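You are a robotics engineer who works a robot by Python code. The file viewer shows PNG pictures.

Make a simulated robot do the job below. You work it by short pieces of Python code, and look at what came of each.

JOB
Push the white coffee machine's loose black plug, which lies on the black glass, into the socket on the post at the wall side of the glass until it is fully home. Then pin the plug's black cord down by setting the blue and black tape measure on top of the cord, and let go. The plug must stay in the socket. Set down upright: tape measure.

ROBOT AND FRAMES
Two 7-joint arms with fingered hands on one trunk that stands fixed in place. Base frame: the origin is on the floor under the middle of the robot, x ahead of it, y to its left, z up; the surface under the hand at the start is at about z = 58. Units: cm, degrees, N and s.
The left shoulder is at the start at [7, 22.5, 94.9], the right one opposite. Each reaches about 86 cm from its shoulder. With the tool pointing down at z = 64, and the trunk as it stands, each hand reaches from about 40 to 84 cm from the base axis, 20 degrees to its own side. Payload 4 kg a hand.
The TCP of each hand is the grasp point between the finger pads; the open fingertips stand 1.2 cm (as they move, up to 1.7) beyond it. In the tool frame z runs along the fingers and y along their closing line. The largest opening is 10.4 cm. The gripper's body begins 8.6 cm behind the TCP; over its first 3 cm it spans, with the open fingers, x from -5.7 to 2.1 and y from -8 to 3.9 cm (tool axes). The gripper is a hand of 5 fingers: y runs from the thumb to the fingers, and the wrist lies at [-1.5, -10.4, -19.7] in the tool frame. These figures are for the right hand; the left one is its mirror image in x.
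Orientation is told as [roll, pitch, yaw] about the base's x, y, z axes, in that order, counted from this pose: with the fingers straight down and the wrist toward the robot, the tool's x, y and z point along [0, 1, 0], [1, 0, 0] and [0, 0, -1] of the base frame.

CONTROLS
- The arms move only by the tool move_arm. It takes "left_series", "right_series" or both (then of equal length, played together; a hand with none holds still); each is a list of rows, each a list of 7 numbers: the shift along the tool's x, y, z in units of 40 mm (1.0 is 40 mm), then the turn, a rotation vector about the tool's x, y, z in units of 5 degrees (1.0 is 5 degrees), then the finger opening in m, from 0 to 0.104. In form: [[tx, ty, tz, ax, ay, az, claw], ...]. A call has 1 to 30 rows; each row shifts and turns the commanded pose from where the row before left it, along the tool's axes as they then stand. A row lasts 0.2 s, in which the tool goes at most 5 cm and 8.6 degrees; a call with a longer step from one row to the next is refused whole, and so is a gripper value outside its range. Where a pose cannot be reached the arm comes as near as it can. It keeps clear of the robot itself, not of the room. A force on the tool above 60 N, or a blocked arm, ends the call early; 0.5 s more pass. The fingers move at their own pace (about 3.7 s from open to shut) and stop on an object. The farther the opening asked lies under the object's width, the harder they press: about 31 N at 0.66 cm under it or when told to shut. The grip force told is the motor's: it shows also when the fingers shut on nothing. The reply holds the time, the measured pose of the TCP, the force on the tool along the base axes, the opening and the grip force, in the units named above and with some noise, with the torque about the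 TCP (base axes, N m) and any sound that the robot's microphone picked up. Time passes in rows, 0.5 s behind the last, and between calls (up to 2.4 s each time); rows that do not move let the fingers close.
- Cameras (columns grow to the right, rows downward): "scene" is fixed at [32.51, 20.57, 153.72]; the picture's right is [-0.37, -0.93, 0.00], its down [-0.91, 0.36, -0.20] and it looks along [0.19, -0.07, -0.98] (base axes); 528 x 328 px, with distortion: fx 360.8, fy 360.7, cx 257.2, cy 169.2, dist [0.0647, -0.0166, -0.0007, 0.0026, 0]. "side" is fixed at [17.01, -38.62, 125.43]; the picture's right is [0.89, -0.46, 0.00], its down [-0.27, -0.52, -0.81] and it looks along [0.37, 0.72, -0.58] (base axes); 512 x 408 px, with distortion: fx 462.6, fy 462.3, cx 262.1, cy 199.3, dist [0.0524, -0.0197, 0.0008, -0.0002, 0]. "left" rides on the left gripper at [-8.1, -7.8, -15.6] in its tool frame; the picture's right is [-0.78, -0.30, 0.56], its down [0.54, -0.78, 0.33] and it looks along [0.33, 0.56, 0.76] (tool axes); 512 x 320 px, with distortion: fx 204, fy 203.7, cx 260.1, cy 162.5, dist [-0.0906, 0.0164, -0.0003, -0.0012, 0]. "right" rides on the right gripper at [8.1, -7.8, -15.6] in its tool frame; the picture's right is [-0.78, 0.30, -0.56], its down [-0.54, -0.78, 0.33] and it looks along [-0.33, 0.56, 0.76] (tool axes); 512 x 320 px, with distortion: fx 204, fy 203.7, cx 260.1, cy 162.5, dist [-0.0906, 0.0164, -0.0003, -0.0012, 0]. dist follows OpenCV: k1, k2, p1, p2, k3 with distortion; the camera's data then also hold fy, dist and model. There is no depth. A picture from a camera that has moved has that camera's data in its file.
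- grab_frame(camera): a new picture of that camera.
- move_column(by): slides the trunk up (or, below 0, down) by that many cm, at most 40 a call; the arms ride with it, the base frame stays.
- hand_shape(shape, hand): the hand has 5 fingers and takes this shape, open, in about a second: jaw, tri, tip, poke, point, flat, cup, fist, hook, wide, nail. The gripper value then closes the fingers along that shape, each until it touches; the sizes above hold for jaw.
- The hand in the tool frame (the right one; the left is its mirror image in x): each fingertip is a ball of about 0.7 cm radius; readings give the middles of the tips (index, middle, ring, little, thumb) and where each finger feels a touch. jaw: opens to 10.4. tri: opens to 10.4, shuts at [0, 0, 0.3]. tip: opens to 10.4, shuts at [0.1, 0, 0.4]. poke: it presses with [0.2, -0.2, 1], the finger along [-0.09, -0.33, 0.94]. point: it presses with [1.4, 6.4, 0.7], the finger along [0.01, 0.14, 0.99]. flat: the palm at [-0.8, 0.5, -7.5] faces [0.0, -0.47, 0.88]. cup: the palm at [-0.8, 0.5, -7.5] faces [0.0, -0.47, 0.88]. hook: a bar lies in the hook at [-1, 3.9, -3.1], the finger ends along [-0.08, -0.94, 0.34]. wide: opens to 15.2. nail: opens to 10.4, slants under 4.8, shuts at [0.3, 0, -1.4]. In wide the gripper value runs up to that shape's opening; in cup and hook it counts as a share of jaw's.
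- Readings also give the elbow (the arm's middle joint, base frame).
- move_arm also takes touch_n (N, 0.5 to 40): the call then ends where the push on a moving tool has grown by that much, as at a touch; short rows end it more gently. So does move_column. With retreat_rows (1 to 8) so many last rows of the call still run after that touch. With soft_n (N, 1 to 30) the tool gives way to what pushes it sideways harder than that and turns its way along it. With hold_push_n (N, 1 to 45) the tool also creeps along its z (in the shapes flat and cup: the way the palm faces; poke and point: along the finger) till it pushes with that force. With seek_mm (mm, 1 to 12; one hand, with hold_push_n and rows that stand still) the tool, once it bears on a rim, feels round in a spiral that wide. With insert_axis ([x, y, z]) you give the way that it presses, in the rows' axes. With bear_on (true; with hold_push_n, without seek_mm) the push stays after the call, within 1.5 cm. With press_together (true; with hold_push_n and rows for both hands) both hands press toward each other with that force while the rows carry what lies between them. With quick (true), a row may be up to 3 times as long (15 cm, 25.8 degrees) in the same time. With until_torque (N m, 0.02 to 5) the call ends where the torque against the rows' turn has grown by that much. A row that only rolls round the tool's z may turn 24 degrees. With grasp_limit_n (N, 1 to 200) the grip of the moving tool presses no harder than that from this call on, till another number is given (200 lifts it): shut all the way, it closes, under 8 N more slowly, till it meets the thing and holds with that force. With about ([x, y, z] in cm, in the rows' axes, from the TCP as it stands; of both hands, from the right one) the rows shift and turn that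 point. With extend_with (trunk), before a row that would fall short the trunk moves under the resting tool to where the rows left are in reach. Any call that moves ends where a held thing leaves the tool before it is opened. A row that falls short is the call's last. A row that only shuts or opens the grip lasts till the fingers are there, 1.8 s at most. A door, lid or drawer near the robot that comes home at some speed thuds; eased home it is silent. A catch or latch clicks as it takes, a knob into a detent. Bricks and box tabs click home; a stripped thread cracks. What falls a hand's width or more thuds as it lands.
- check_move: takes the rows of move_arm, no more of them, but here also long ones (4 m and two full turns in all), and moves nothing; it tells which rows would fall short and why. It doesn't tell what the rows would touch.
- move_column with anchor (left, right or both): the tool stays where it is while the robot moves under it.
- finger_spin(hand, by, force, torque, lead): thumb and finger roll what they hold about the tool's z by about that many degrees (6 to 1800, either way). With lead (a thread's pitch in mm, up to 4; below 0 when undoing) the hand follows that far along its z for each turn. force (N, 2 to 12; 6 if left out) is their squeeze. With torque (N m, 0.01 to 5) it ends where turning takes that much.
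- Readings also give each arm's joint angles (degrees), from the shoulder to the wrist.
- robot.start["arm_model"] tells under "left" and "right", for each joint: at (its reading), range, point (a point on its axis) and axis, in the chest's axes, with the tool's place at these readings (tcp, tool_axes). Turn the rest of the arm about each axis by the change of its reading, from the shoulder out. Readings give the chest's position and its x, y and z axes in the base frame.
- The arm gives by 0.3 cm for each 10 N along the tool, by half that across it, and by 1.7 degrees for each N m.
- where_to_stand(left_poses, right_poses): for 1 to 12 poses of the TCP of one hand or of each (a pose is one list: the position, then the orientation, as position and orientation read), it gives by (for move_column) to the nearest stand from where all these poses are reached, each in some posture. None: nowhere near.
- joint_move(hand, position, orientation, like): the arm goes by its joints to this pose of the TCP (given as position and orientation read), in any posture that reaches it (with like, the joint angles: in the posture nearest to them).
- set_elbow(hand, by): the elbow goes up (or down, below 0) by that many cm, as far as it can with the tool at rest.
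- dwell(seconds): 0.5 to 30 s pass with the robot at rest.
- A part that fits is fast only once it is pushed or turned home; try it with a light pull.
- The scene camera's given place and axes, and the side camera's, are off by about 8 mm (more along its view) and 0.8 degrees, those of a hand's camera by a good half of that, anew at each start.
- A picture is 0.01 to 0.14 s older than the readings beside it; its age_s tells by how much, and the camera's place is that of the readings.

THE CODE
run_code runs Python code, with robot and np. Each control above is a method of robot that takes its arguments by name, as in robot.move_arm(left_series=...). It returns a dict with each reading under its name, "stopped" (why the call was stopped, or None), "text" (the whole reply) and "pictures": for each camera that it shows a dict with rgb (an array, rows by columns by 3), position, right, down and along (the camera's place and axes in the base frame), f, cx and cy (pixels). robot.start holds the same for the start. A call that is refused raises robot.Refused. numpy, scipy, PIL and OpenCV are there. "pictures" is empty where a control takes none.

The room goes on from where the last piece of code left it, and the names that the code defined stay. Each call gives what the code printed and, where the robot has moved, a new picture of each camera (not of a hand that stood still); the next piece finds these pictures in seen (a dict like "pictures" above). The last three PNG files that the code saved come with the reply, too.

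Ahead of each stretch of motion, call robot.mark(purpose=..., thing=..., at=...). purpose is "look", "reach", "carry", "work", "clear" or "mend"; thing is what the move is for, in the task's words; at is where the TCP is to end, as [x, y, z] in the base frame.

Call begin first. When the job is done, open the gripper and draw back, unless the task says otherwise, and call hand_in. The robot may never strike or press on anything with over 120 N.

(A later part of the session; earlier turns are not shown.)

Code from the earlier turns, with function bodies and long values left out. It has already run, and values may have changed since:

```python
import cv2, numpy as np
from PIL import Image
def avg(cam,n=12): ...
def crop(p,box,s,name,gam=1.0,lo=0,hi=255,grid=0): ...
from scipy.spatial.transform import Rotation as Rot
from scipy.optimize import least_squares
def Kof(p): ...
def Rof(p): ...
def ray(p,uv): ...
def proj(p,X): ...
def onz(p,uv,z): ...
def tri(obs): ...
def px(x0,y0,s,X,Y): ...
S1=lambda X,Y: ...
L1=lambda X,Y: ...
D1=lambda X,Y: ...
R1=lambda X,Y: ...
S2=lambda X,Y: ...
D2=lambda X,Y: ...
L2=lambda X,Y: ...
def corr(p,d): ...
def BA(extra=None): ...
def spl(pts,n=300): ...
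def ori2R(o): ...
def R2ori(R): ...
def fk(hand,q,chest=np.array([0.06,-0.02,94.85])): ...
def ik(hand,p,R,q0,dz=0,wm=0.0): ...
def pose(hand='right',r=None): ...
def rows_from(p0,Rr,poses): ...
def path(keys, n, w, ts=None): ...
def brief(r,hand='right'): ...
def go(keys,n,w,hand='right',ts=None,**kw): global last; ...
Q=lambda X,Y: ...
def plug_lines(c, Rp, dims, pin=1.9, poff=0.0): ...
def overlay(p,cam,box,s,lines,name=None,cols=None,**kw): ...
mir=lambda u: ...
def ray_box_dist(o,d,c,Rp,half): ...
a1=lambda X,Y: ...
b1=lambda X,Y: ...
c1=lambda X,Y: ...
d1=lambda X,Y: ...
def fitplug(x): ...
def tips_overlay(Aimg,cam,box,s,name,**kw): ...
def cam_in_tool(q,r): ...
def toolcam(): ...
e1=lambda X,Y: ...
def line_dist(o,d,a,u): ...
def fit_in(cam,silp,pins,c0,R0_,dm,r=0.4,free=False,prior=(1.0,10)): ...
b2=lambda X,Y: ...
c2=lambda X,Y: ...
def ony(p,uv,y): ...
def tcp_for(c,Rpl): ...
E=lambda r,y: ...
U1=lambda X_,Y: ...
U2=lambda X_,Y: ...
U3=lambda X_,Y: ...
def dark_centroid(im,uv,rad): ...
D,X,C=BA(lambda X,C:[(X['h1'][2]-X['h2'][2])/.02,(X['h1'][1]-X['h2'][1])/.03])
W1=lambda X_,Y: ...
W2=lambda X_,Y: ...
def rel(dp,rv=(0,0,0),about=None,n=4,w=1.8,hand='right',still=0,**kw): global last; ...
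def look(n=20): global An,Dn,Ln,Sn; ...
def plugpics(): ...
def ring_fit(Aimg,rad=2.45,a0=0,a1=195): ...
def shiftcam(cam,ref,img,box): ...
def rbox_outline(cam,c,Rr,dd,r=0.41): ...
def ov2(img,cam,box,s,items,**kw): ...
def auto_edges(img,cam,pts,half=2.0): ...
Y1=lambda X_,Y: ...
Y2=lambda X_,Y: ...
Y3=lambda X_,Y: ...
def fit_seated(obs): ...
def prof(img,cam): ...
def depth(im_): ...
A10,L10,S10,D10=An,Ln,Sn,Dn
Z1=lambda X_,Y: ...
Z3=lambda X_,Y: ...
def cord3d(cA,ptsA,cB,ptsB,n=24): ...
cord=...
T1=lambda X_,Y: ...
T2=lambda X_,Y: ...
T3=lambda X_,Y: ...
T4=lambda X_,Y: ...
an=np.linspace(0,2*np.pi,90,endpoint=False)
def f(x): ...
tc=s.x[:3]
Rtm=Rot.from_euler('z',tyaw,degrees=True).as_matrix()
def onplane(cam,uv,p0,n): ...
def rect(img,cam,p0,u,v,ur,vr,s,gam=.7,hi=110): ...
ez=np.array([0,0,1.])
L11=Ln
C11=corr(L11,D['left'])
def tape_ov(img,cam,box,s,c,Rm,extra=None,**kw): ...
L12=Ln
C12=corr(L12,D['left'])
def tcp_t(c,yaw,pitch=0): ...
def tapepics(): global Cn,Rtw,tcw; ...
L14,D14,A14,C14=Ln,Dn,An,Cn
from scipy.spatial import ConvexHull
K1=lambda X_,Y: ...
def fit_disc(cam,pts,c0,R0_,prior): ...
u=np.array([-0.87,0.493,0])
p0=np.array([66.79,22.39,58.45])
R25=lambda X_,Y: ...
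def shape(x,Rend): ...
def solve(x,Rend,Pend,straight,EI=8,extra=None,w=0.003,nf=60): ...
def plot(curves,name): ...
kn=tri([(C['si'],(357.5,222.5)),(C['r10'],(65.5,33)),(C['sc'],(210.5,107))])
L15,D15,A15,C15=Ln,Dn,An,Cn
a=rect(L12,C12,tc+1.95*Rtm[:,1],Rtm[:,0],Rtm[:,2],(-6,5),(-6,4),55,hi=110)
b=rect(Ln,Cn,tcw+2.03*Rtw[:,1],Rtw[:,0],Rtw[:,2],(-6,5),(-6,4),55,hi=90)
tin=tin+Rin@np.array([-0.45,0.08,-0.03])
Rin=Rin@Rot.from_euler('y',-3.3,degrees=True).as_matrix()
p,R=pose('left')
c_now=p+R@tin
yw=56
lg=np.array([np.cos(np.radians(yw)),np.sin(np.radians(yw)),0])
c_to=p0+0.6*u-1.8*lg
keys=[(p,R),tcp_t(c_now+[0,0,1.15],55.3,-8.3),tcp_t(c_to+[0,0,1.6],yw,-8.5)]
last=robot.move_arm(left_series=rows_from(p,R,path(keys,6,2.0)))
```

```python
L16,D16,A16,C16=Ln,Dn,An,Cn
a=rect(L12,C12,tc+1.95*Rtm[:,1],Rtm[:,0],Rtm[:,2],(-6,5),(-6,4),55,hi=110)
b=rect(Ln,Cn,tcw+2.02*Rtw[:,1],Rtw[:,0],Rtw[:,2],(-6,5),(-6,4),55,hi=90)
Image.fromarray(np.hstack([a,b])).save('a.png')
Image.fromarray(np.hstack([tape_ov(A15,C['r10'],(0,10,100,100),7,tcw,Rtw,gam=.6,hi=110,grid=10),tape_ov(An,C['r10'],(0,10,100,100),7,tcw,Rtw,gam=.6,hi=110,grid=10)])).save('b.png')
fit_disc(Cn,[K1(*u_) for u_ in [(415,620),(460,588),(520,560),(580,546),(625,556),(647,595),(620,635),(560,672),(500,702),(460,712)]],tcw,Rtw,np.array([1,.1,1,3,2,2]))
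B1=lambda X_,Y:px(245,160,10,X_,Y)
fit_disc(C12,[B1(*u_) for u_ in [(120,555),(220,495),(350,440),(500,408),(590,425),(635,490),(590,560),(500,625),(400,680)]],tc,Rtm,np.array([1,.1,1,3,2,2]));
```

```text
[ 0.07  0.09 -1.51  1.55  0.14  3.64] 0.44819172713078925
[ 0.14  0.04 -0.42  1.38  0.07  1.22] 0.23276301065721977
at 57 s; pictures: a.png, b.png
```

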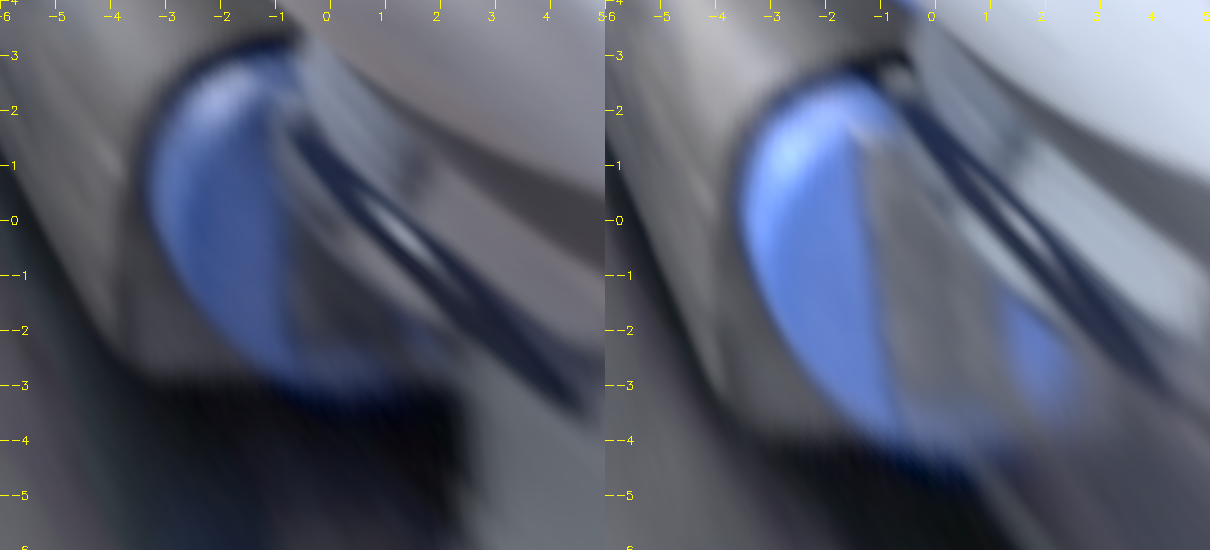

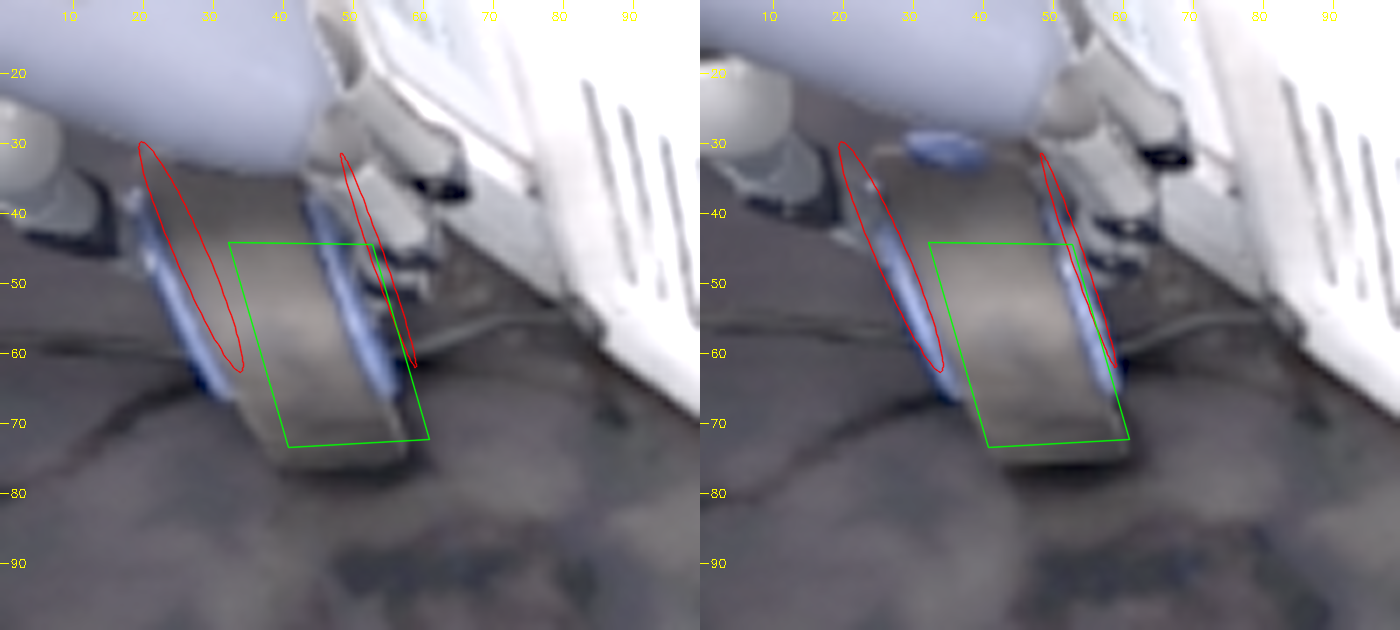

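```python
tin=tin+Rin@np.array([-0.05,0.05,-0.95])
rel(np.array([0.08,-0.05,-0.6]),n=5,w=2.0,hand='left',still=3,touch_n=6.5)
tapepics(); print(tcw-tc)
```

```text
t 59.1 stopped None
   left_position: [65.4, 21.43, 64.54]
   left_orientation: [23.0, -0.4, -34.2]
   left_wrist_force: [0.3, 0.2, 3.2]
   left_mean force: [-0.08, 1.06, 2.46]
   left_wrist_torque: [0.0, -0.01, 0.01]
   left_width: 2.33
   left_grasp_force: 16.0
   left_shape: tri
   left_fingertips: [[-0.88, 1.79, 0.39], [0.98, 1.86, 0.4], [2.52, -0.32, -6.52], [3.7, -0.54, -7.06], [0.14, -2.28, 0.38]]
   left_touch: [[-0.94, 1.47, 0.4], [0.87, 1.42, 0.44], -, -, [0.14, -1.82, 0.29]]
   left_joint angles: [53.4, 38.5, -57.0, 91.3, 35.6, -63.2, 5.4]
   left_elbow: [29.13, 41.89, 79.89]
   left joints allow a turn about the tool's z of: [110.0, -170.0]
   chest position: [-0.1, 0.02, 95.03]
[14.9  23.38  0.37]
at 59 s; pictures: scene, left, side, a.png, b.png, c.png
```

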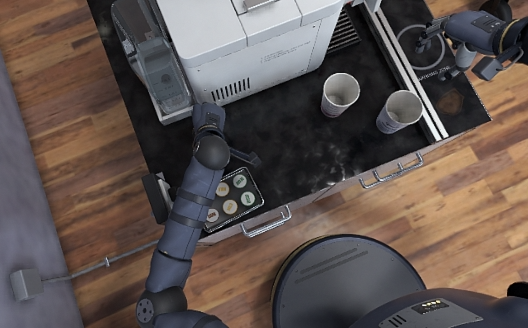

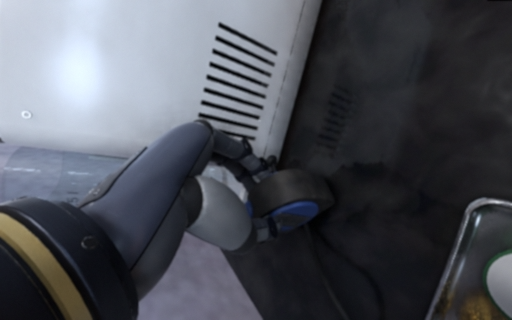

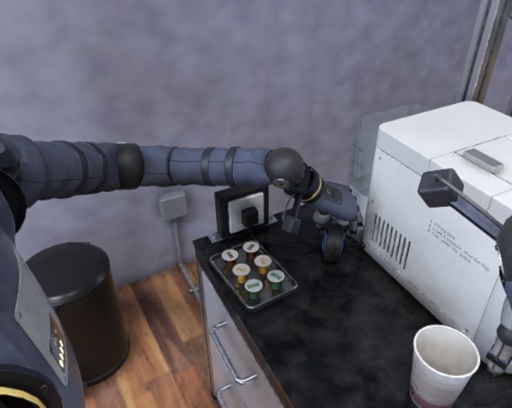

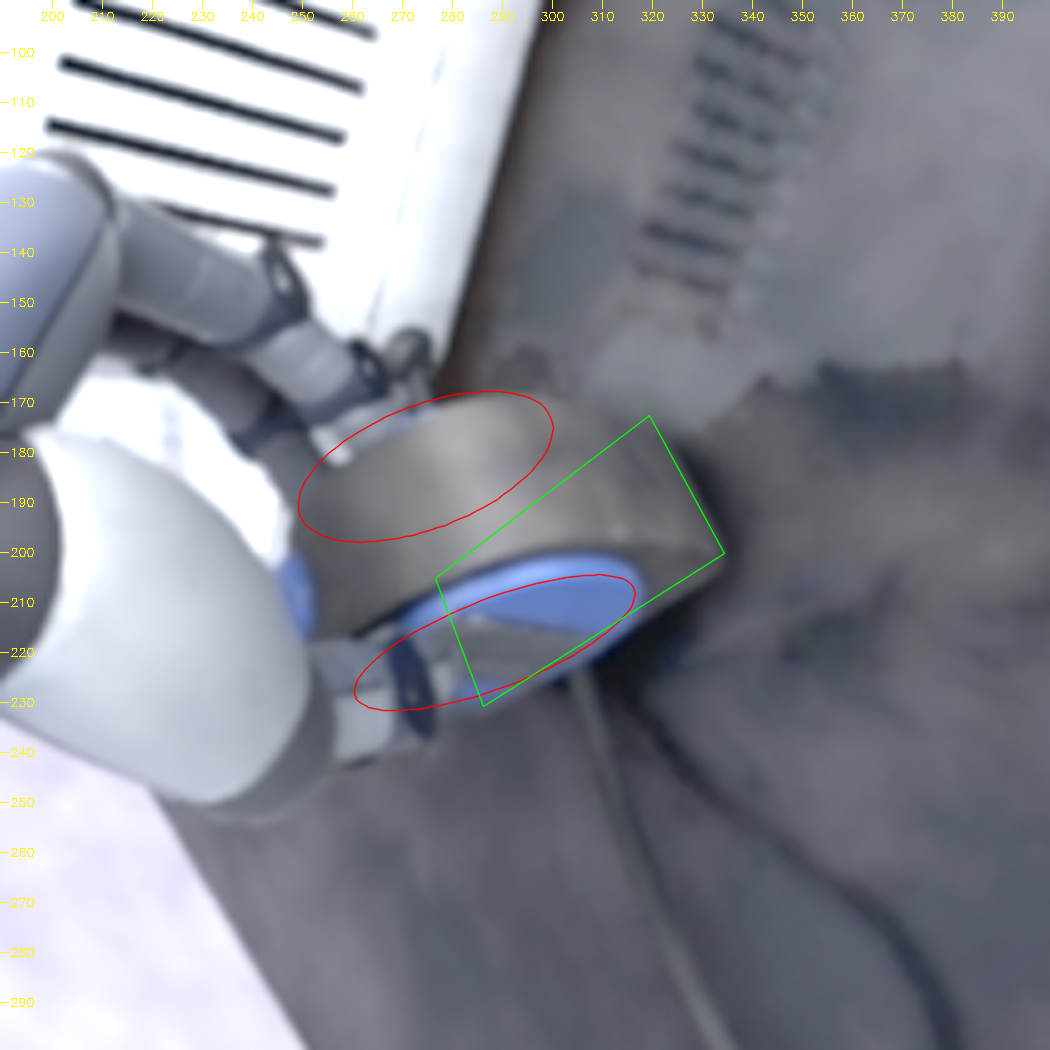

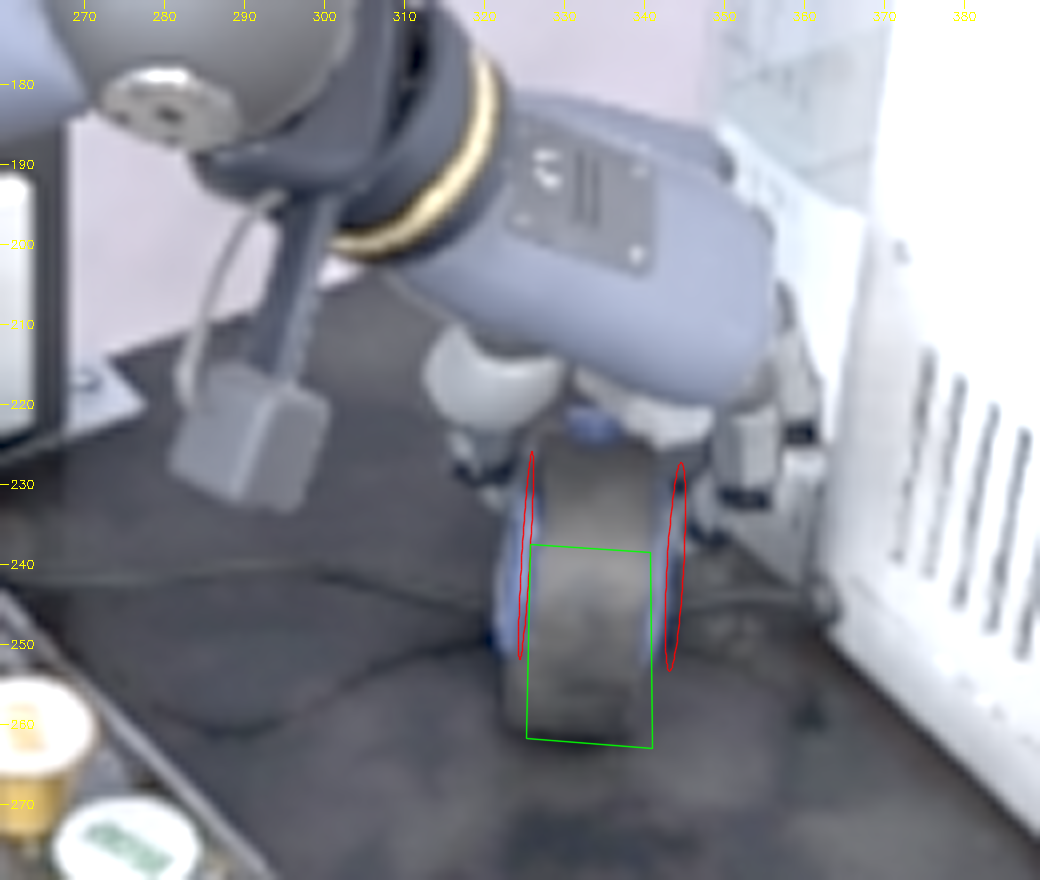

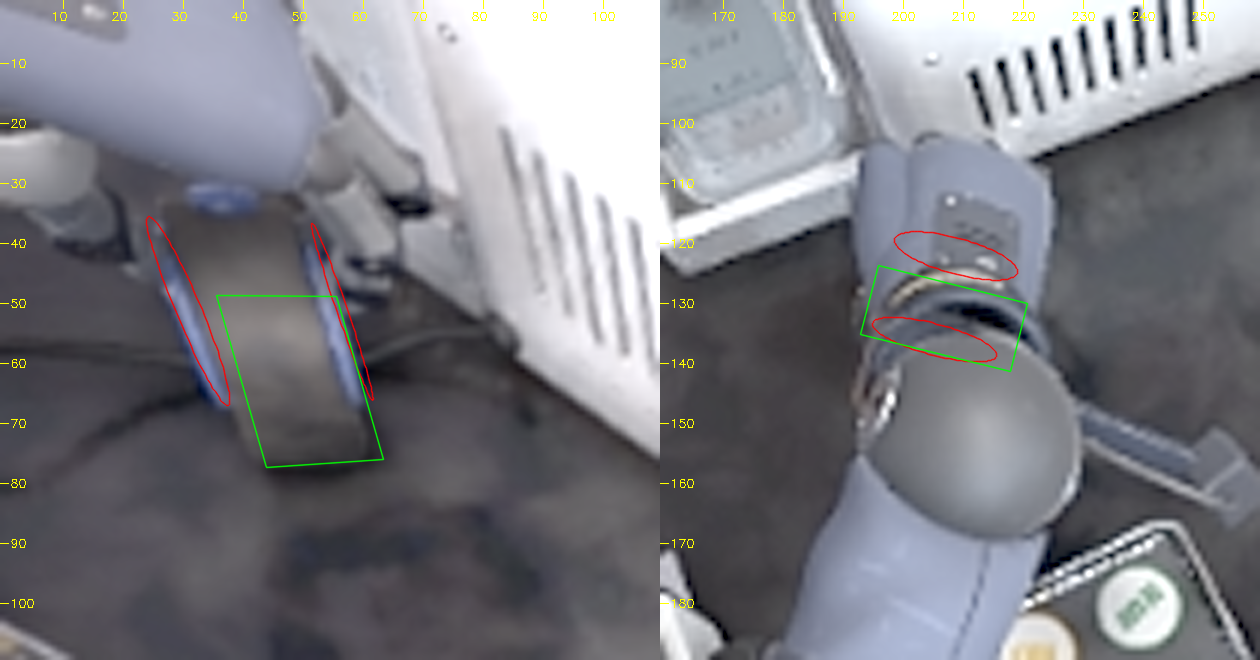

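```python
L17,D17,A17,C17=Ln,Dn,An,Cn; tcw17,Rtw17=tcw,Rtw
robot.mark(purpose='clear',thing='tape measure',at=[50.,33.,90.])
p,R=pose('left')
last=robot.move_arm(left_series=rows_from(p,R,[(p+[0,0,.1],R,2.9),(p+[0,0,.1],R,4.6)])); brief(last,'left')
tapepics()
```

```text
t 61.7 stopped None
   left_position: [65.4, 21.4, 64.49]
   left_orientation: [23.0, -0.3, -34.2]
   left_wrist_force: [-0.8, 0.2, -0.7]
   left_wrist_torque: [0.0, -0.01, 0.01]
   left_width: 4.5
   left_grasp_force: 0.1
   left_shape: tri
   left_fingertips: [[-0.89, 3.12, 0.4], [0.83, 3.09, 0.39], [2.44, -0.73, -5.62], [3.65, -0.87, -6.3], [0.03, -3.03, 0.36]]
   left_joint angles: [53.4, 38.4, -57.0, 91.3, 35.6, -63.2, 5.4]
   left_elbow: [29.22, 41.78, 79.65]
   left joints allow a turn about the tool's z of: [110.0, -170.0]
   chest position: [-0.07, 0.02, 95.03]
at 62 s; pictures: scene, left, side, a.png, b.png, c.png
```

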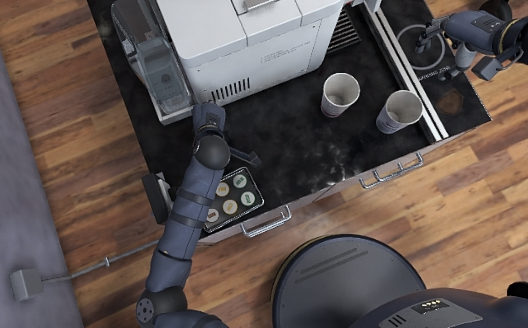

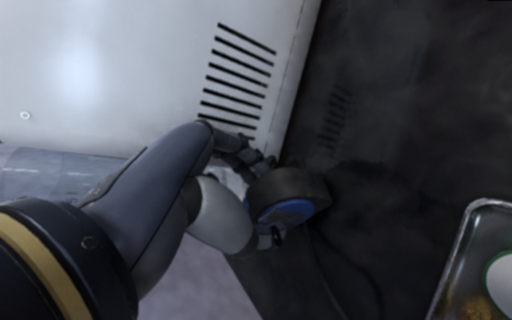

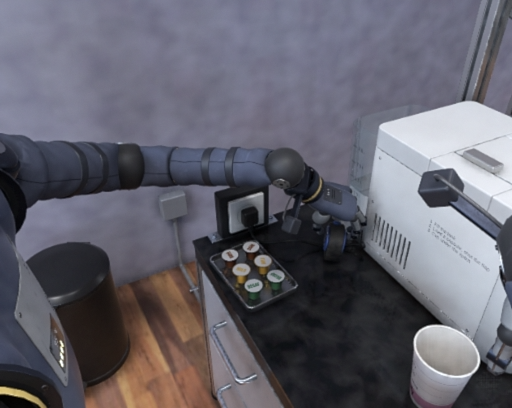

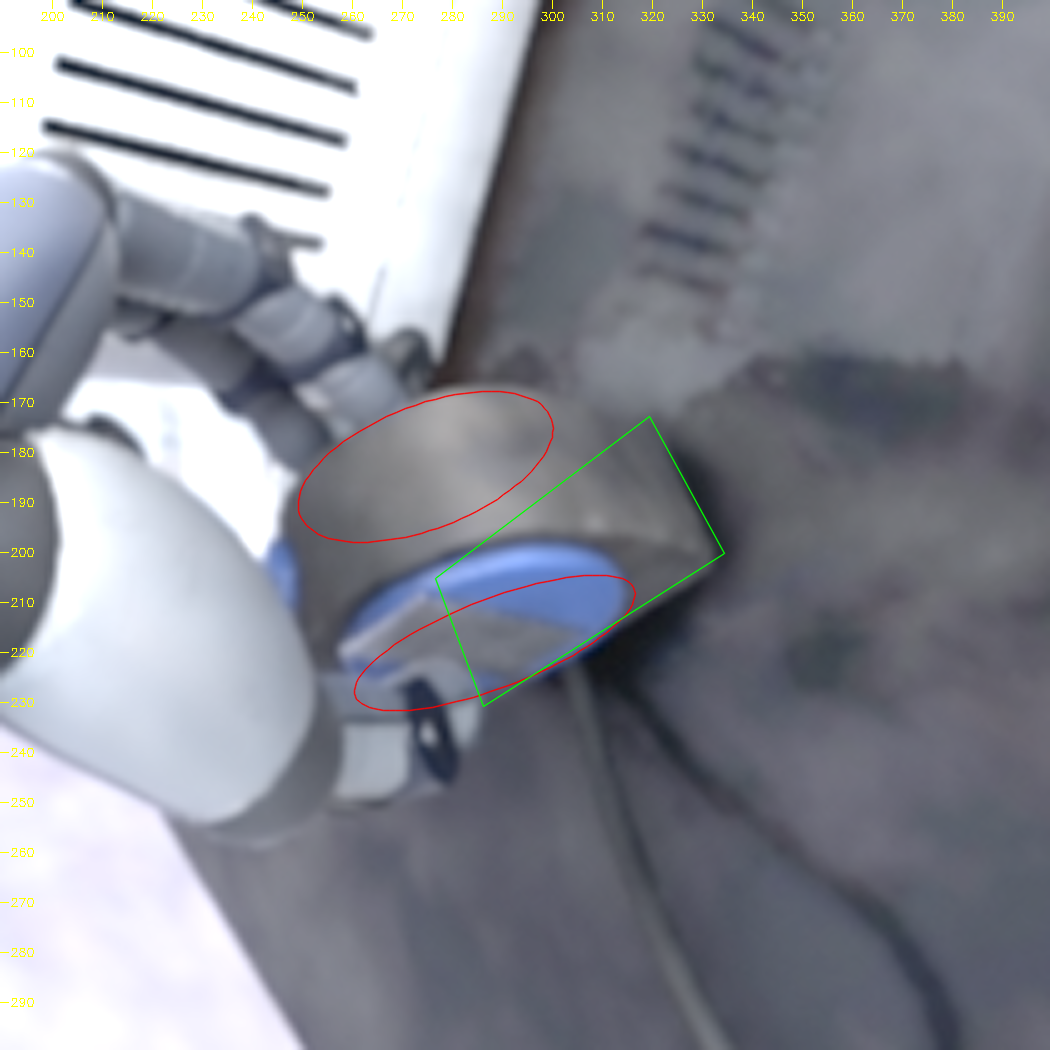

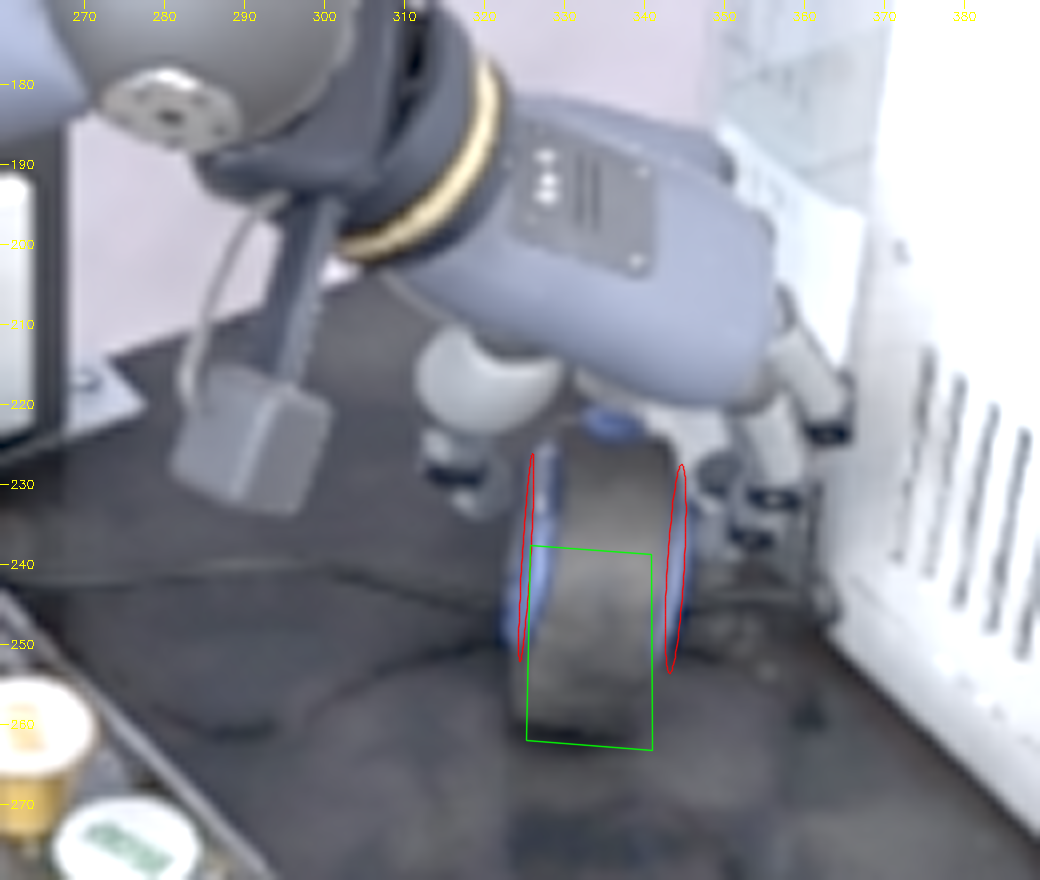

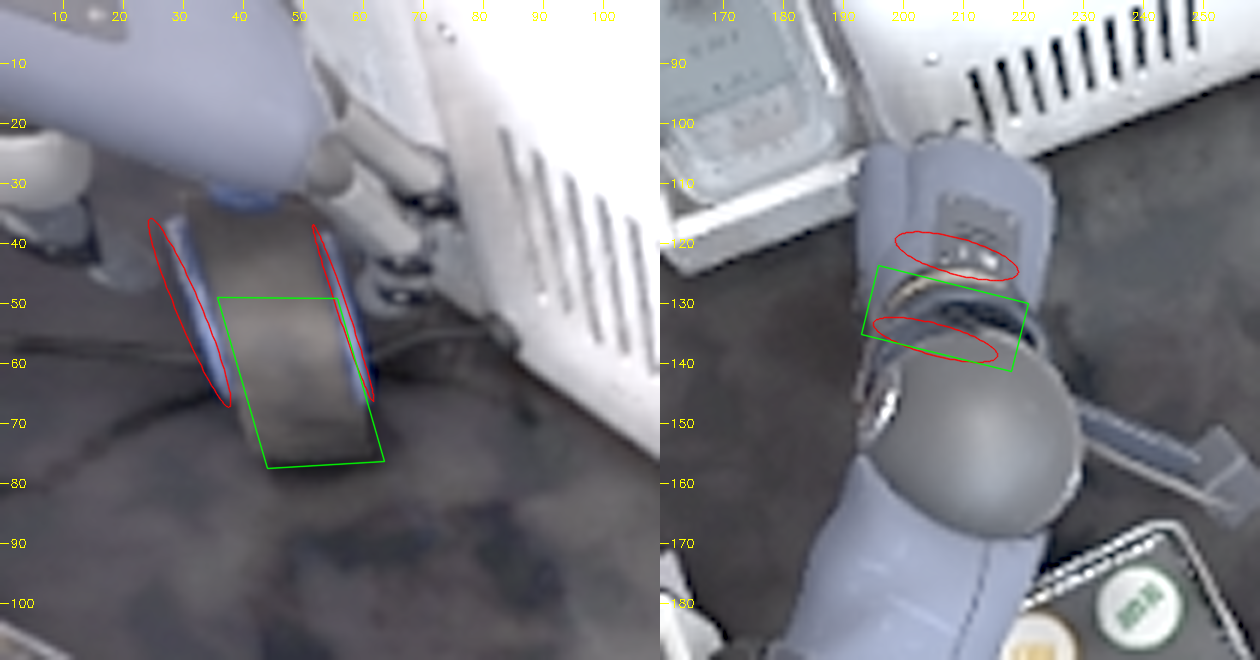

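```python
L18,D18,A18,C18=Ln,Dn,An,Cn
Image.fromarray(np.vstack([crop(L11,(265,163,360,233),10,None,.7,0,110,10),crop(Ln,(240,162,335,232),10,None,.7,0,80,10)])).save('a.png')
Image.fromarray(np.hstack([crop(D15,(312,215,352,270),14,None,.7,0,90,5),crop(Dn,(315,215,355,270),14,None,.7,0,90,5)])).save('b.png')
Image.fromarray(np.vstack([rect(D15,C['si'],p0,-u,ez,(-10,6),(-3,3),60,hi=70),rect(D14,C['si'],p0,-u,ez,(-10,6),(-3,3),60,hi=70),rect(Dn,C['si'],p0,-u,ez,(-10,6),(-3,3),60,hi=70)])).save('c.png')
```

```text
at 62 s; pictures: a.png, b.png, c.png
```

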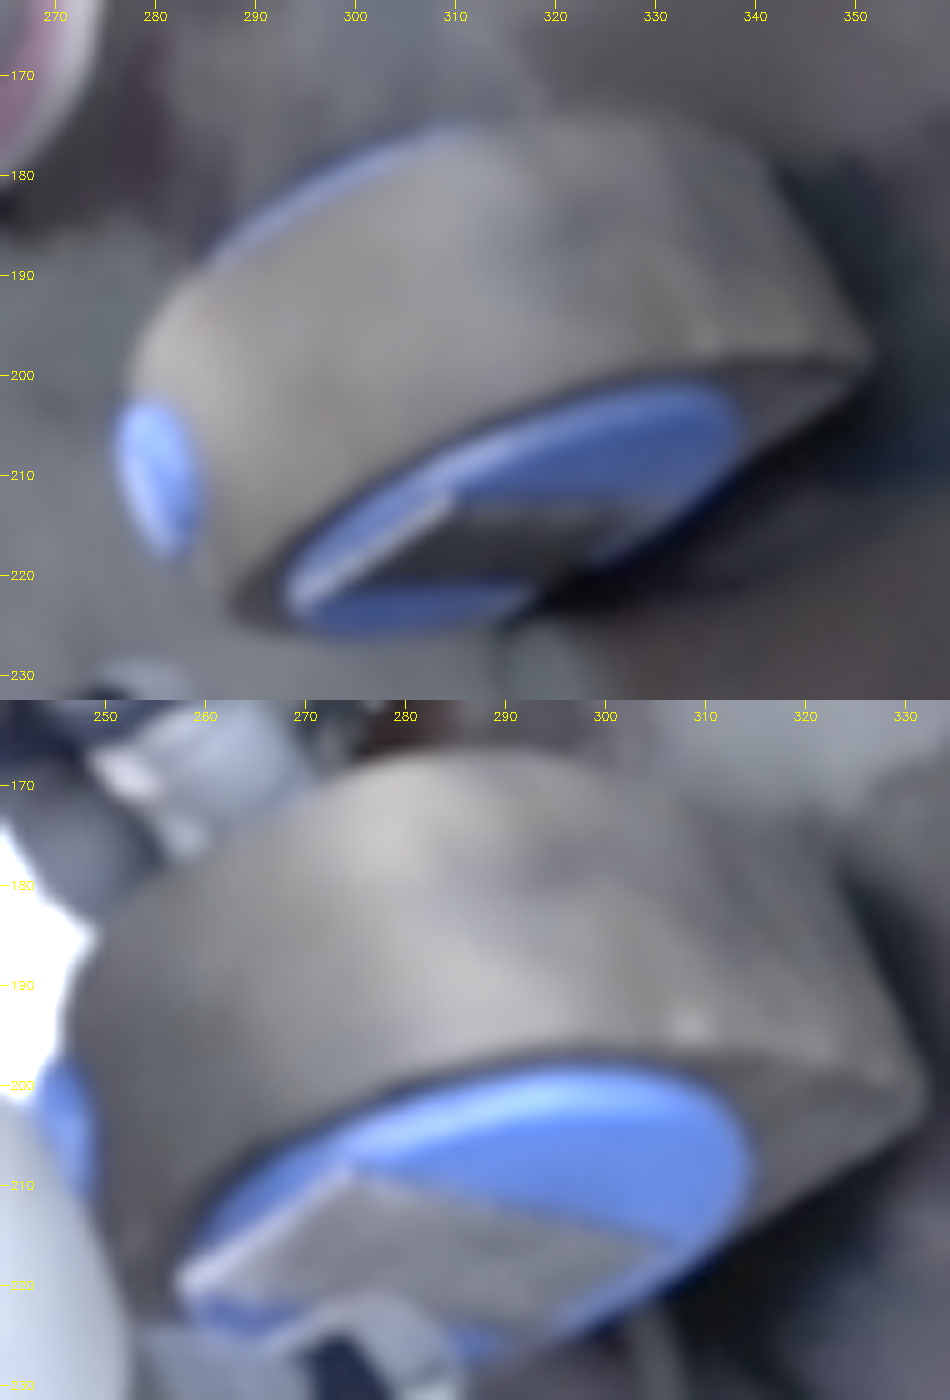

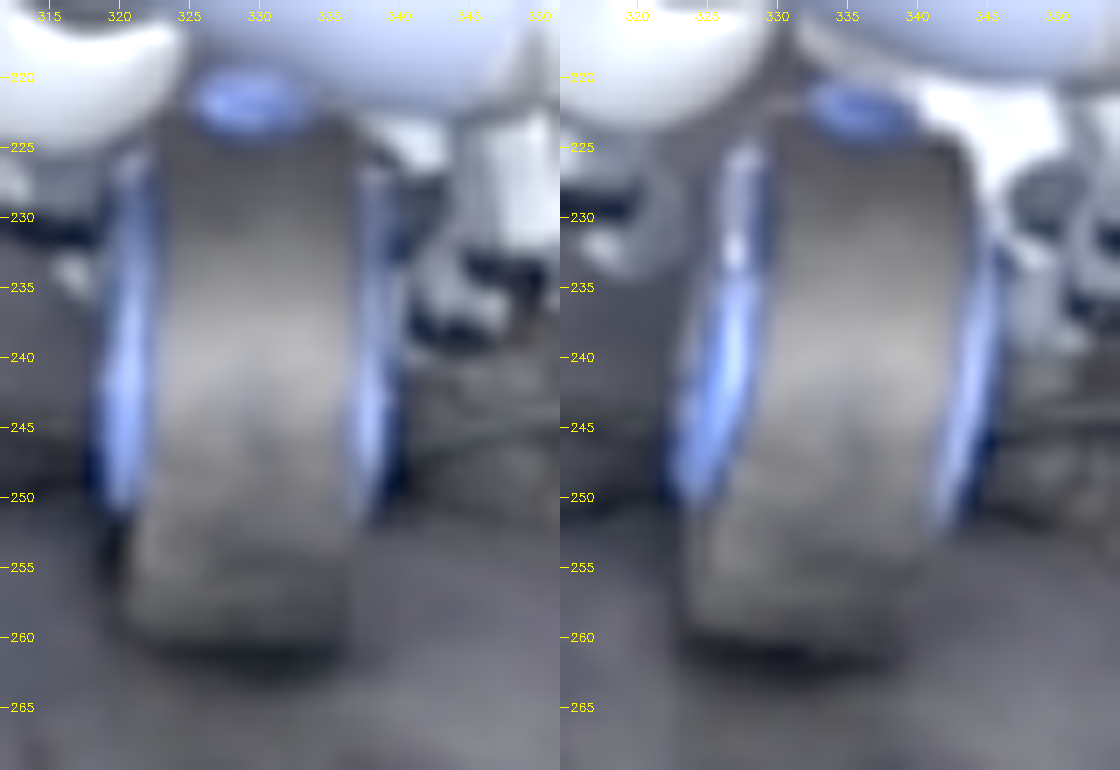

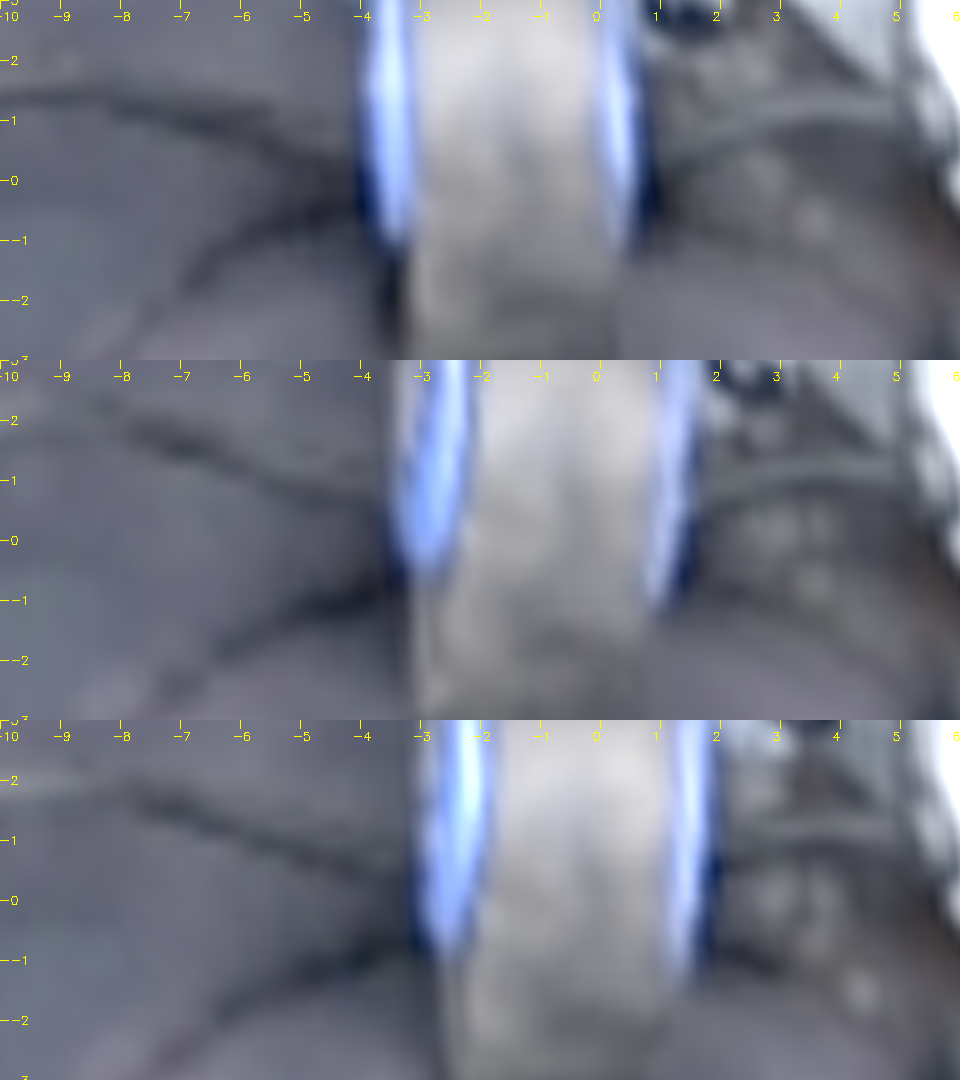

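```python
M1=lambda X_,Y:px(265,163,10,X_,Y); M2=lambda X_,Y:px(240,162,10,X_,Y-700); M3=lambda X_,Y:px(315,215,14,X_-560,Y); M4=lambda X_,Y:px(312,215,14,X_,Y)
def loc(uv,y): return Rtm.T@(onplane(C11,uv,tc+y*Rtm[:,1],Rtm[:,1])-tc)
pts=[(loc(M1(445,497),2.15),M2(347,1175)),(loc(M1(298,598),2.15),M2(187,1280)),(loc(M1(632,503),2.15),M2(683,1243)),(loc(M1(705,340),1.45),M2(689,1026)),(loc(M1(874,352),1.45),M2(926,1085))]
print([a for a,b in pts])
dpts1=[M1(*q) for q in [(283,590),(330,520),(420,460),(530,412),(640,383),(710,385),(742,425),(700,495),(600,563),(480,620),(370,643)]]
dpts2=[M2(*q) for q in [(205,1225),(280,1160),(380,1105),(480,1072),(590,1060),(690,1080),(745,1130),(745,1205),(680,1275),(570,1332)]]
def hull_res(cam,c,Rr,ys,ptsl,r=2.75,off=np.zeros(3)):
    P_=np.vstack([c+(np.c_[r*np.cos(an),0*an+yy,r*np.sin(an)]+off)@Rr.T for yy in ys]); eq=ConvexHull(proj(cam,P_)).equations
    return np.array([(eq[:,:2]@np.array(uv)+eq[:,2]).max() for uv in ptsl])
s0=least_squares(lambda x:np.r_[hull_res(C11,tc,Rtm,(1.65,1.95+x[3]),dpts1,2.75+x[2],np.array([x[0],0,x[1]])),x/0.5],np.zeros(4)).x; print(s0)
def line_res(cam,c,Rr,a,d,uvs):
    A_,B_=proj(cam,[c+Rr@a,c+Rr@(a+d)]); t=(B_-A_)/np.linalg.norm(B_-A_); return [(np.array(uv)-A_)@np.array([-t[1],t[0]]) for uv in uvs]
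rear1=[M1(780,200),M1(855,320)]; rear2=[M2(842,890),M2(912,1045)]; bot1=[M1(760,440),M1(850,388)]; bot2=[M2(770,1212),M2(895,1133)]
ar=np.array([-3.3,0,-3.25]); ab=np.array([-2,1.55,-3.3])
o1=np.array(line_res(C11,tc,Rtm,ar,np.array([0,1,0]),rear1)); o2=np.array(line_res(C11,tc,Rtm,ab,np.array([1,0,0]),bot1)); print(o1,o2)
# side camera: same points in the level, held picture as reference
c15=c_now; R15=Rot.from_euler('ZYX',[55.22,-8.4,-0.19],degrees=True).as_matrix()
sp=[(np.array([2.36,0,2.64]),M4(250,103),M3(862,112)),(np.array([-3.2,1.5,-3.2]),M4(128,635),M3(690,635)),(np.array([-1.8,1.8,-2.1]),M4(122,512),M3(690,503)),(np.array([-1.8,-1.8,-2.1]),M4(365,522),M3(938,530))]
def f(x):
    c=x[:3]; Rr=Rot.from_euler('ZYX',x[3:],degrees=True).as_matrix()
    out=[(proj(C18,c+Rr@a)[0]-b) for a,b in pts]
    out.append(hull_res(C18,c,Rr,(1.65,1.95+s0[3]),dpts2,2.75+s0[2],np.array([s0[0],0,s0[1]])))
    out.append(line_res(C18,c,Rr,ar,np.array([0,1,0]),rear2)-o1*1.1); out.append(line_res(C18,c,Rr,ab,np.array([1,0,0]),bot2)-o2*1.1)
    for a,m15,m18 in sp: out.append((proj(C['si'],c+Rr@a)[0]-proj(C['si'],c15+R15@a)[0]-(np.array(m18)-m15))*[1,.6])
    return np.concatenate(out)
s=least_squares(f,np.r_[tcw,56,-8,3]); print(s.x,np.abs(s.fun).mean(),np.sqrt(np.diag(np.linalg.inv(s.jac.T@s.jac)))*.4)
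cf=s.x[:3]; Rf=Rot.from_euler('ZYX',s.x[3:],degrees=True).as_matrix(); print('tilt',np.degrees(np.arccos(Rf[2,2])))
print('base corner heights',[(cf+Rf@np.array([a,b,-3.4]))[2].round(2)-58.43 for a in(-3.1,3.4) for b in(1.55,-1.55)])
print('cord in tape frame',(cord[4:9,:3]-cf)@Rf)
p,R=pose('left'); print('tips in tape frame',(p+np.array(last['left_fingertips'])@R.T-cf)@Rf)
```

```text
[array([-1.36,  2.15,  2.95]), array([0.84, 2.15, 2.91]), array([-1.17,  2.15, -0.64]), array([-3.36,  1.45,  0.4 ]), array([-3.39,  1.45, -3.28])]
[-0.24  0.24 -0.09  0.13]
[-0.61 -0.86] [-0.29 -0.77]
[65.53 21.35 61.8  55.86 -7.35  6.53] 0.6918541803388336 [0.06 0.04 0.09 0.4  0.5  0.31]
tilt 9.816871888505517
base corner heights [np.float64(-0.20000000000000284), np.float64(-0.5499999999999972), np.float64(0.6300000000000026), np.float64(0.28000000000000114)]
cord in tape frame [[ 1.29 -1.88 -2.95]
 [ 1.17 -0.83 -3.21]
 [ 1.11  0.33 -3.2 ]
 [ 1.11  1.57 -2.98]
 [ 1.08  2.84 -2.63]]
tips in tape frame [[-0.44 -2.73  2.39]
 [ 1.22 -2.65  2.85]
 [ 1.15  1.89  8.58]
 [ 2.13  2.14  9.53]
 [ 0.44  3.41  1.94]]
at 62 s; pictures: none, as the robot has not moved
```

```python
robot.mark(purpose='mend',thing='tape measure, still leaning on the cord',at=[65.8,20.8,63.3])
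p,R=pose('left'); d=0.2*u-0.2*lg+np.array([0,0,-1.3])
last=robot.move_arm(left_series=rows_from(p,R,[(p+d*.4,R,4.5),(p+d*.8,R,4.5),(p+d,R,4.5)]+[(p+d,R,1.6)]*4)); brief(last,'left')
tin_old=tin.copy(); tin=tin-R.T@d+R.T@(0.2*u+0.1*lg)
tapepics()
a=rect(L12,C12,tc+1.95*Rtm[:,1],Rtm[:,0],Rtm[:,2],(-6,5),(-6,4),55,hi=110)
b=rect(Ln,Cn,tcw+1.95*Rtw[:,1],Rtw[:,0],Rtw[:,2],(-6,5),(-6,4),55,hi=90)
Image.fromarray(np.hstack([a,b])).save('c.png'); print(tcw,tin)
```

```text
t 64.5 stopped None
   left_position: [65.16, 21.17, 62.96]
   left_orientation: [23.0, -0.3, -34.3]
   left_wrist_force: [-1.0, 0.1, 0.1]
   left_mean force: [-0.11, -0.12, 0.13]
   left_wrist_torque: [0.01, -0.02, 0.02]
   left_width: 2.11
   left_grasp_force: 24.6
   left_shape: tri
   left_fingertips: [[-0.78, 1.92, 0.53], [0.9, 1.87, 0.49], [2.43, -0.6, -6.51], [3.63, -0.54, -7.04], [-0.09, -2.2, 0.25]]
   left_touch: [[-0.86, 1.5, 0.34], [0.91, 1.4, 0.25], -, -, [-0.05, -1.7, 0.44]]
   left_joint angles: [51.9, 38.3, -57.4, 91.1, 34.3, -61.9, 6.0]
   left_elbow: [28.93, 41.44, 79.04]
   left joints allow a turn about the tool's z of: [110.0, -170.0]
   chest position: [-0.06, 0.02, 95.03]
[65.16 21.33 61.92] [-0.29 -0.1   1.01]
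at 64 s; pictures: scene, left, side, a.png, b.png, c.png
```

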